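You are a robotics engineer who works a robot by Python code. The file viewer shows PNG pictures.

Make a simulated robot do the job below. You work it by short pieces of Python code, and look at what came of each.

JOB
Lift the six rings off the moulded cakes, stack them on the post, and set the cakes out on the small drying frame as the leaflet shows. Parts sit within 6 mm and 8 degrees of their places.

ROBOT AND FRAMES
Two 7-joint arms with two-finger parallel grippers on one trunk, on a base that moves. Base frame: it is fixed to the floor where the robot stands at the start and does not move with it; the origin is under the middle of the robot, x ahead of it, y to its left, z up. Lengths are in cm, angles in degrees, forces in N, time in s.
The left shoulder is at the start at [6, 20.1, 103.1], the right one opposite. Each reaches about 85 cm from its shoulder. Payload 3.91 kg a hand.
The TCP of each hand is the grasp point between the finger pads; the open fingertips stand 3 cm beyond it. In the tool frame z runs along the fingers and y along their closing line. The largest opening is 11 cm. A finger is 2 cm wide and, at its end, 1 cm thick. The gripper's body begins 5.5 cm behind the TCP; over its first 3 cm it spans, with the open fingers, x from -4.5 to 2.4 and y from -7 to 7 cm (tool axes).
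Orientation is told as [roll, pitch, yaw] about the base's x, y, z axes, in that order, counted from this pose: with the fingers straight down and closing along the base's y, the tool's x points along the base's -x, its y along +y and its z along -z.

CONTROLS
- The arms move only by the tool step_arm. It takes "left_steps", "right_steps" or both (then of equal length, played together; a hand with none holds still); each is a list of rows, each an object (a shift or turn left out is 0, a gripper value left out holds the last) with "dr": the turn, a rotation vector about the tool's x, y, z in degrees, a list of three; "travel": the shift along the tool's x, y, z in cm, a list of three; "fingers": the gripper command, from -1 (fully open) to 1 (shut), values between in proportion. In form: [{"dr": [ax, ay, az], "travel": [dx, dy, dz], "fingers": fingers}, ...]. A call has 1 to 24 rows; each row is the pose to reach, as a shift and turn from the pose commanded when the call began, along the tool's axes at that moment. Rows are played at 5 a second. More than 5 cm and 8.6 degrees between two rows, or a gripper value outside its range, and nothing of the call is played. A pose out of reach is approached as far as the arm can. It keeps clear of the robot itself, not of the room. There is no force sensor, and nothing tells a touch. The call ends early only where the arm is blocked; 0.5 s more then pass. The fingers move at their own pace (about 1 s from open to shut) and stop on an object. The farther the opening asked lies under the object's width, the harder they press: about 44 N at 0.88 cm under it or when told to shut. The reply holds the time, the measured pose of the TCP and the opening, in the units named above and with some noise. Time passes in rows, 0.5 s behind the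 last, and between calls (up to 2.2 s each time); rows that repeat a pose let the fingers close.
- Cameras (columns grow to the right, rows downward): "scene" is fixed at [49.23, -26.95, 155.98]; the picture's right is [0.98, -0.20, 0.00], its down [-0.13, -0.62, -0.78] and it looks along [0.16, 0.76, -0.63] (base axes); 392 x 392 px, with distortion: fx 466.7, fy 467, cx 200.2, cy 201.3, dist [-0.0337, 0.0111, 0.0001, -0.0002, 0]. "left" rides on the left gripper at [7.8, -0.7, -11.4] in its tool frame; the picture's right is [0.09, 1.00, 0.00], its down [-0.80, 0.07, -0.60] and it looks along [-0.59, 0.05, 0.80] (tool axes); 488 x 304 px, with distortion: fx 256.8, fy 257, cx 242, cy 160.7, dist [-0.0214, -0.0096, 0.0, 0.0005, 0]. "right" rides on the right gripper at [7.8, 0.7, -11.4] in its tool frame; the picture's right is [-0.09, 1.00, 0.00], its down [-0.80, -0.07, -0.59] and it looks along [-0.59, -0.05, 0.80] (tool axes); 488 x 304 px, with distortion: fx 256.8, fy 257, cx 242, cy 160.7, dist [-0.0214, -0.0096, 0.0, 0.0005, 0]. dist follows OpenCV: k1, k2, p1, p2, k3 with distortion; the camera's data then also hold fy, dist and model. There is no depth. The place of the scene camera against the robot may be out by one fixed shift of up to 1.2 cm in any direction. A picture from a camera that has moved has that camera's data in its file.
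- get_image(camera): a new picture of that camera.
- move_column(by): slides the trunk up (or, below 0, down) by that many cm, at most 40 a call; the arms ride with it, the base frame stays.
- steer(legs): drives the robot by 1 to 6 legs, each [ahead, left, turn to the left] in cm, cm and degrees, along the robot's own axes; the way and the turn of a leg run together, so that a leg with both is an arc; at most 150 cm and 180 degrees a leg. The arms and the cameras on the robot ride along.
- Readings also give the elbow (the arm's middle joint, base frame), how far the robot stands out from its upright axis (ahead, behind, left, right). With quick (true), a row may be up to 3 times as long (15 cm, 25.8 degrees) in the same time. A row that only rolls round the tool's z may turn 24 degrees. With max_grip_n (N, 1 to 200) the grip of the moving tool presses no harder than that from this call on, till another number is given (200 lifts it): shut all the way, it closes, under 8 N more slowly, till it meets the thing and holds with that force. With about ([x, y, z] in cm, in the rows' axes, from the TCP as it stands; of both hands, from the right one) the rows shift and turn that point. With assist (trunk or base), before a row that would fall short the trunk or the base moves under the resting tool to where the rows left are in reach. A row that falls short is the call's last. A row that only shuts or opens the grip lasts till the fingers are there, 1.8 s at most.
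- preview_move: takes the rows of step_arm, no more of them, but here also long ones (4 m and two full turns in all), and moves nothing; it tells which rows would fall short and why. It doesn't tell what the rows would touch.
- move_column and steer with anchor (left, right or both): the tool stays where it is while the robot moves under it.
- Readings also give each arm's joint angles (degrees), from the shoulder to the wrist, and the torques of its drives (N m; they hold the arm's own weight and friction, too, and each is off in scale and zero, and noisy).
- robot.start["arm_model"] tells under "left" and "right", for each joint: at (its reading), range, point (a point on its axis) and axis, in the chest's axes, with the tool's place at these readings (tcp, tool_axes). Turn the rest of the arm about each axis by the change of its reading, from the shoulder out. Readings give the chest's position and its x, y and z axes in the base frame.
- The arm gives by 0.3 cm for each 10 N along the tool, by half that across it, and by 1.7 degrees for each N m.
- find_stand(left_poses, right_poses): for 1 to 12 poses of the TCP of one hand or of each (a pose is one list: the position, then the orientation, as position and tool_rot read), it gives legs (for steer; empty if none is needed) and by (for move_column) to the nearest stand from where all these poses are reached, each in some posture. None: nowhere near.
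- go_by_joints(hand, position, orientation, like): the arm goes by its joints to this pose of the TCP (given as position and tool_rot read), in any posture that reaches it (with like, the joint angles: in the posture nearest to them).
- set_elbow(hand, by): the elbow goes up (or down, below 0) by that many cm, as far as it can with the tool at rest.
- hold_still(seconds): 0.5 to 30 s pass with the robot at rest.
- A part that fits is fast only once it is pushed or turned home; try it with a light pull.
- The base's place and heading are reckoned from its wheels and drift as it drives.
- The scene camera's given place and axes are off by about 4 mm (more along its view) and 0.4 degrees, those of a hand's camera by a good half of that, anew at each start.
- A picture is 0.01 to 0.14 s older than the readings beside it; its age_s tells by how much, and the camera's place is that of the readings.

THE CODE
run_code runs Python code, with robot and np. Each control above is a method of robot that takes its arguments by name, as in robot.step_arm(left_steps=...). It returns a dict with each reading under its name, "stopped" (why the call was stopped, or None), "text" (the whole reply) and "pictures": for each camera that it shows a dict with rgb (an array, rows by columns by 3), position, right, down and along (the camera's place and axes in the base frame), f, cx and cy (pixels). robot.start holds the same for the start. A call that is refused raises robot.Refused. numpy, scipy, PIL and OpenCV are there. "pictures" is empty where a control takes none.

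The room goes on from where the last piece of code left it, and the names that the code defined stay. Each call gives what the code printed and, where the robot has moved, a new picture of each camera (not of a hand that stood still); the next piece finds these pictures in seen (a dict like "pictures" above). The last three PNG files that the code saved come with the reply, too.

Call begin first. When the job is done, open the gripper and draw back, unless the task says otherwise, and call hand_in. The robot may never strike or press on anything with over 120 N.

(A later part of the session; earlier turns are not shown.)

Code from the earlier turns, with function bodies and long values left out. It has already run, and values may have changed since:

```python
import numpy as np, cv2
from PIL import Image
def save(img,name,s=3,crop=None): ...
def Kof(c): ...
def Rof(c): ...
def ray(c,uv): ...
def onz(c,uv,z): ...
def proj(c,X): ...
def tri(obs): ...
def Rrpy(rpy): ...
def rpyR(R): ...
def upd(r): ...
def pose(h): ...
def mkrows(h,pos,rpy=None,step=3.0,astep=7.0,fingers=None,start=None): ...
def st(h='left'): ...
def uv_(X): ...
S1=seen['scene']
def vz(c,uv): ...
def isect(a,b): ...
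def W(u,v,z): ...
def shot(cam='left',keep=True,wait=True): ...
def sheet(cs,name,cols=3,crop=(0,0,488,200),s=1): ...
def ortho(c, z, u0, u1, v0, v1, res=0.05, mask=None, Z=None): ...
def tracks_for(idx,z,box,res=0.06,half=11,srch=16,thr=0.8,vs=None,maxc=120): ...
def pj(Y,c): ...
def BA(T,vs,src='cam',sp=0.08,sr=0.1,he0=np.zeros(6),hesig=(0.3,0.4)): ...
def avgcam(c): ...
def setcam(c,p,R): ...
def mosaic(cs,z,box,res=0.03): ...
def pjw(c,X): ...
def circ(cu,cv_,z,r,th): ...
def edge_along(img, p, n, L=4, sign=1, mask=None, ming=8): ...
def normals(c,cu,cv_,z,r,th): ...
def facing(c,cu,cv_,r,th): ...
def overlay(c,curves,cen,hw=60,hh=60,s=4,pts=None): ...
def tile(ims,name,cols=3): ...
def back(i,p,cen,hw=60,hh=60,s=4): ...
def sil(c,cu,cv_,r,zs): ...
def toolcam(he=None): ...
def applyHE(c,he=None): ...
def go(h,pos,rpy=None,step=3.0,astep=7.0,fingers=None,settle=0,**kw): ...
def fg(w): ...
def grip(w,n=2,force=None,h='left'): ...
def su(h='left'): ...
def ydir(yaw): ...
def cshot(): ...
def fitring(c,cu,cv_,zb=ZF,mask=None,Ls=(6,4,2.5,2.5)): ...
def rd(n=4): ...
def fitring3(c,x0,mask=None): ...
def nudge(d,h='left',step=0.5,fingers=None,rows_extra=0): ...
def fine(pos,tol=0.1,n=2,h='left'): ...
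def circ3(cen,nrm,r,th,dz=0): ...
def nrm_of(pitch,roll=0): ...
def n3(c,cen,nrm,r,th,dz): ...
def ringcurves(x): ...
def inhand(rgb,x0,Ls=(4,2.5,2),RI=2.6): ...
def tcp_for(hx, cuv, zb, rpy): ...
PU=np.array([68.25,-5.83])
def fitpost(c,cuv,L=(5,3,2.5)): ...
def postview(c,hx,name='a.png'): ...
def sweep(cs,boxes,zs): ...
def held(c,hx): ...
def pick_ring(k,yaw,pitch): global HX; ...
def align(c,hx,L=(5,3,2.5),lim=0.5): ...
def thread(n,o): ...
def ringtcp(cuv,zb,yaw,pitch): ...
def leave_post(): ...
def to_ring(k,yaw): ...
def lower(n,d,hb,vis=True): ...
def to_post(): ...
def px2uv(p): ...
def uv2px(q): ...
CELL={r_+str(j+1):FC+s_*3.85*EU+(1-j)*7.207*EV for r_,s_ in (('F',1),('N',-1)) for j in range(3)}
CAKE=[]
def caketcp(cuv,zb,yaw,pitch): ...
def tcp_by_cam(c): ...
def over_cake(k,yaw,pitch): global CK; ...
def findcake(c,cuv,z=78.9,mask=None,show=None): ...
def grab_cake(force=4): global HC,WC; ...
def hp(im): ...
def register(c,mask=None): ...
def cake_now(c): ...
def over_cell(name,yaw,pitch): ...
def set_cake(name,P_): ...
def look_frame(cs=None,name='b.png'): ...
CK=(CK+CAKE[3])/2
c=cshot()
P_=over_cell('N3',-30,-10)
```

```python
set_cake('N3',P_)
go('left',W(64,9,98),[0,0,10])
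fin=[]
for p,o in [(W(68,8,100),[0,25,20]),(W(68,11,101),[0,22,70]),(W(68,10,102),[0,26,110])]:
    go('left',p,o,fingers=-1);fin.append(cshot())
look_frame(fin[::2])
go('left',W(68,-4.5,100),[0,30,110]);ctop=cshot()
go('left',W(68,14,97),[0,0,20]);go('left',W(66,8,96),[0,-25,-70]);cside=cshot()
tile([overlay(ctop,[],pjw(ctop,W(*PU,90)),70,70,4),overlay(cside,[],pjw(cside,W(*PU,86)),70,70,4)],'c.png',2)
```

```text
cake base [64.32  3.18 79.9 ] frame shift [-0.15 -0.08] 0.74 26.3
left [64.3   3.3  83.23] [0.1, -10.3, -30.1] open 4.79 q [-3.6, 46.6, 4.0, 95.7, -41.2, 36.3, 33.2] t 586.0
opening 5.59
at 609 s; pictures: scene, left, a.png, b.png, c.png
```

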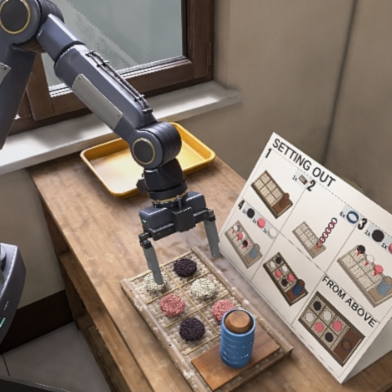

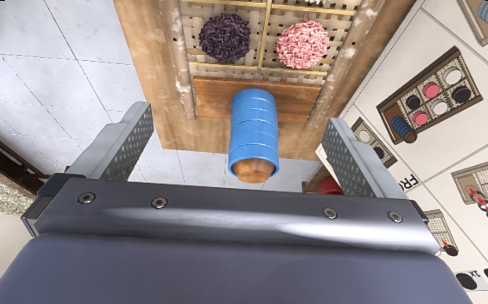

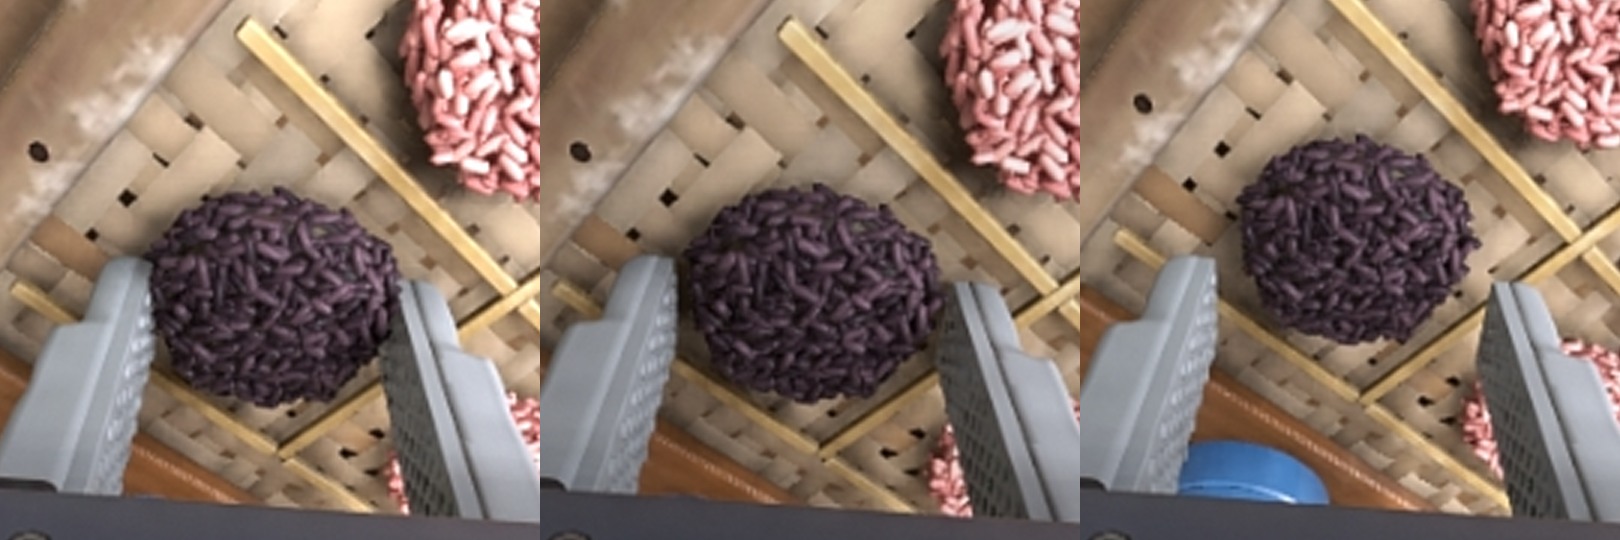

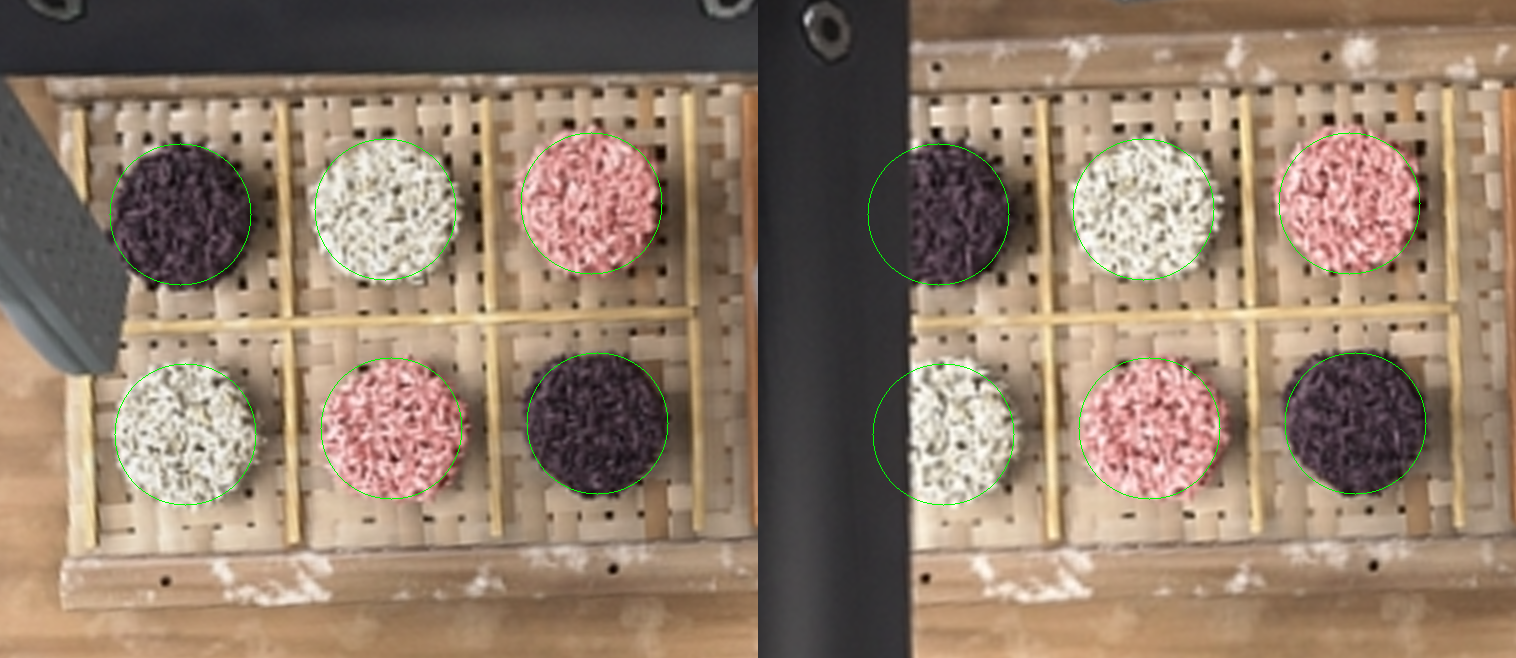

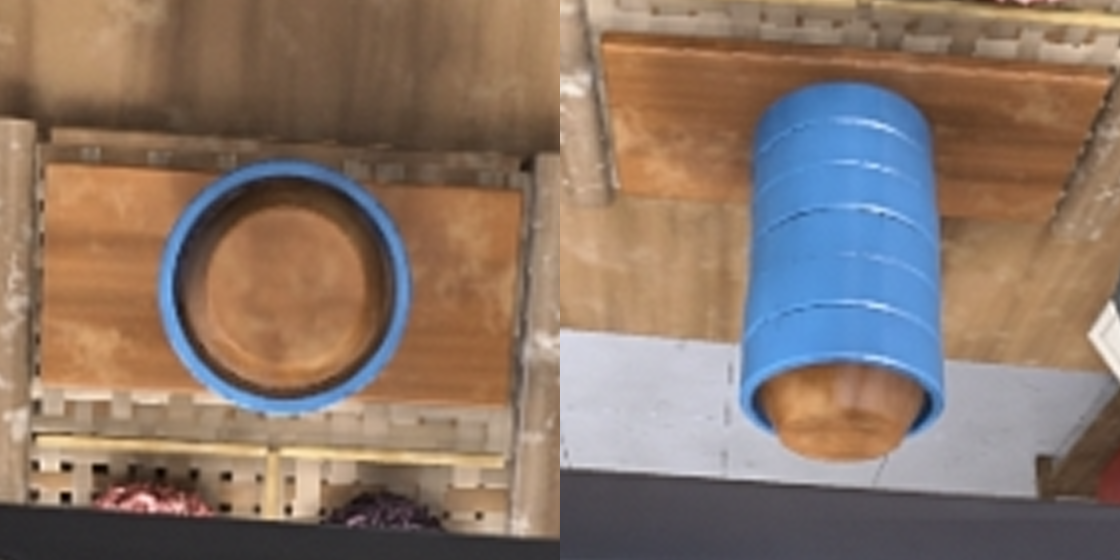

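```python
print(fitring3(ctop,[*PU,90.2]),fitpost(ctop,PU))
go('left',W(66,18,104),[0,0,-30],fingers=-1)
go('left',W(62,38,112),[0,0,10]);upd(robot.hold_still(seconds=3));su();su('right')
sc=robot.get_image(camera='scene')['pictures']['scene']
tile([cv2.resize(q['rgb'],None,fx=2,fy=2,interpolation=cv2.INTER_CUBIC) for q in (S1,sc)],'a.png',2)
Image.fromarray(cv2.resize(np.clip(np.abs(sc['rgb'].astype(int)-S1['rgb'])*3,0,255).astype(np.uint8),None,fx=2,fy=2)).save('b.png')
```

```text
[68.24 -5.73 90.19] (array([68.24, -5.77]), 0.21, 68)
left [ 61.87  38.04 112.04] [0.0, 0.1, 9.9] open 10.96 q [24.1, -16.4, 5.3, 104.1, -17.5, 85.8, 16.8] t 616.1
right [ 31.62   3.69 109.98] [-0.2, 0.2, -25.1] open 11.01 q [-31.0, 4.8, 10.6, 107.8, -15.9, 81.7, 45.7] t 616.1
at 616 s; pictures: scene, left, a.png, b.png
```

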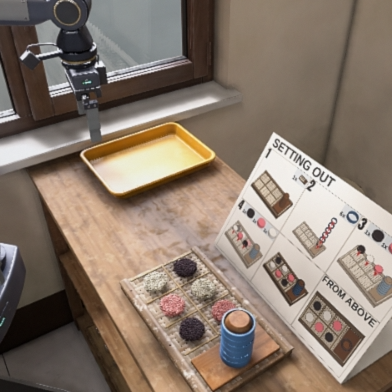

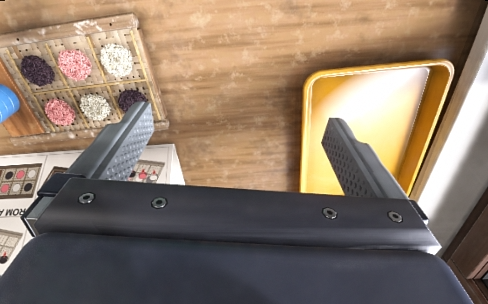

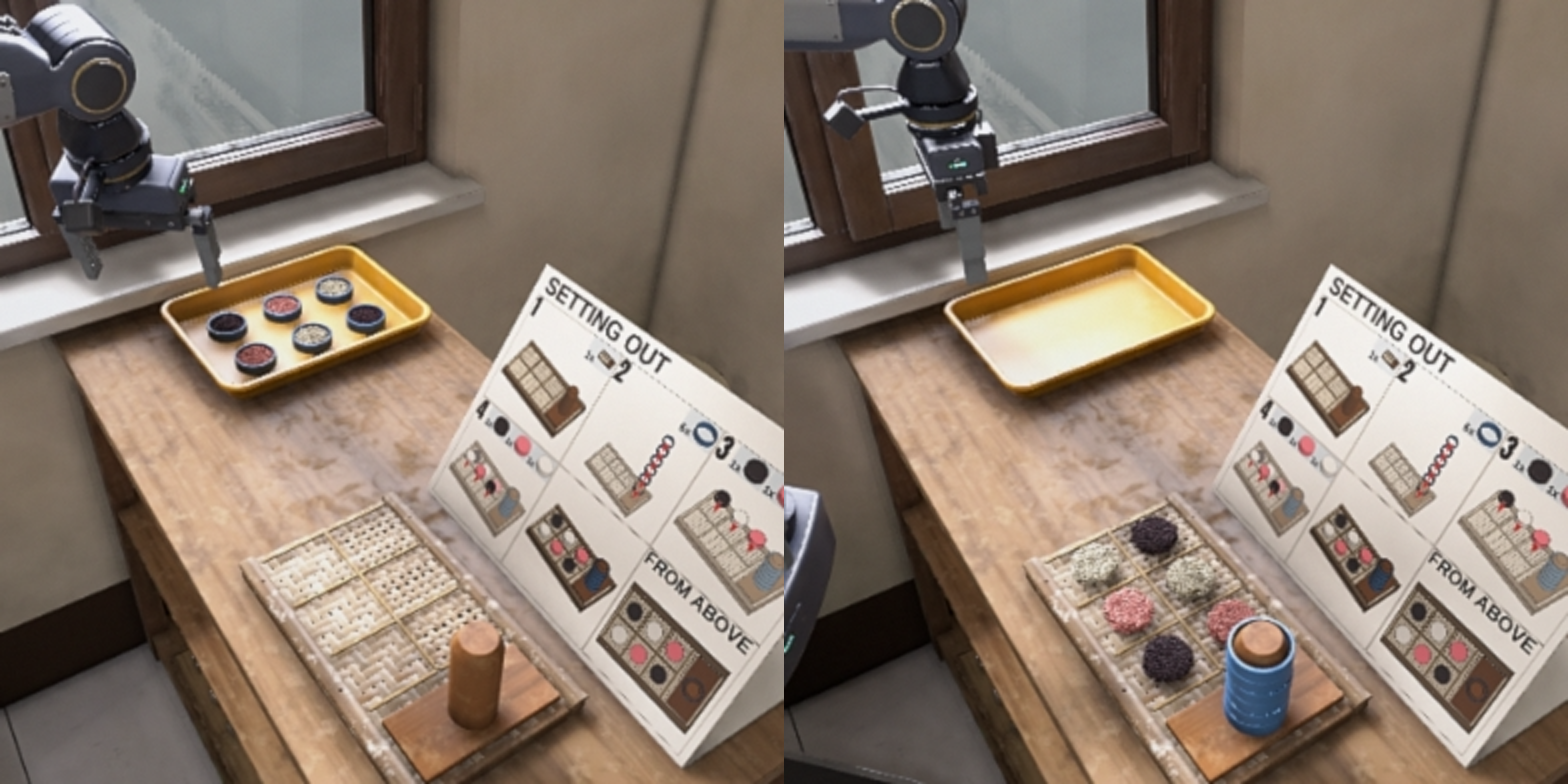

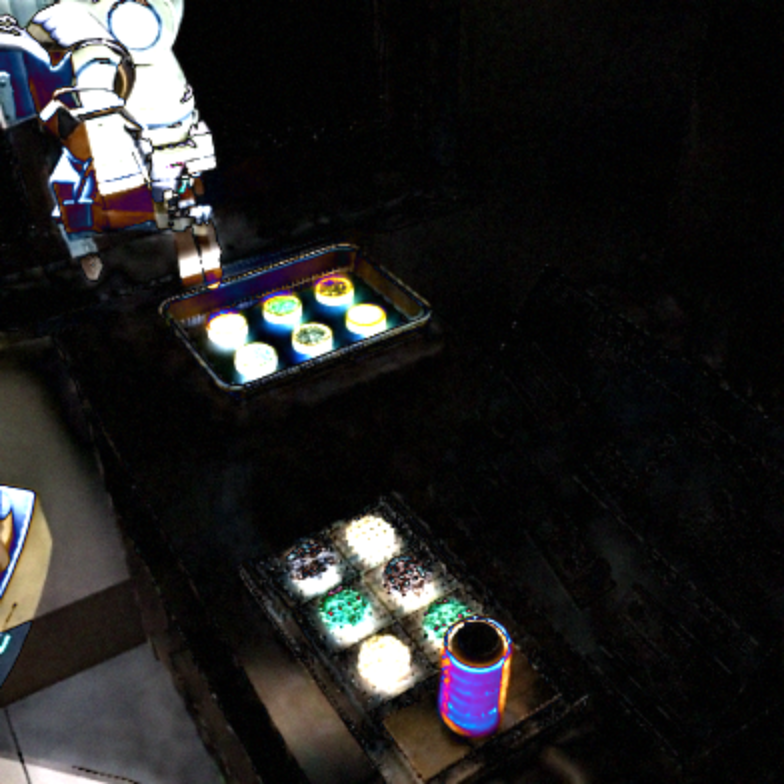

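Request:
hand_in()

```text
Handed in.
```

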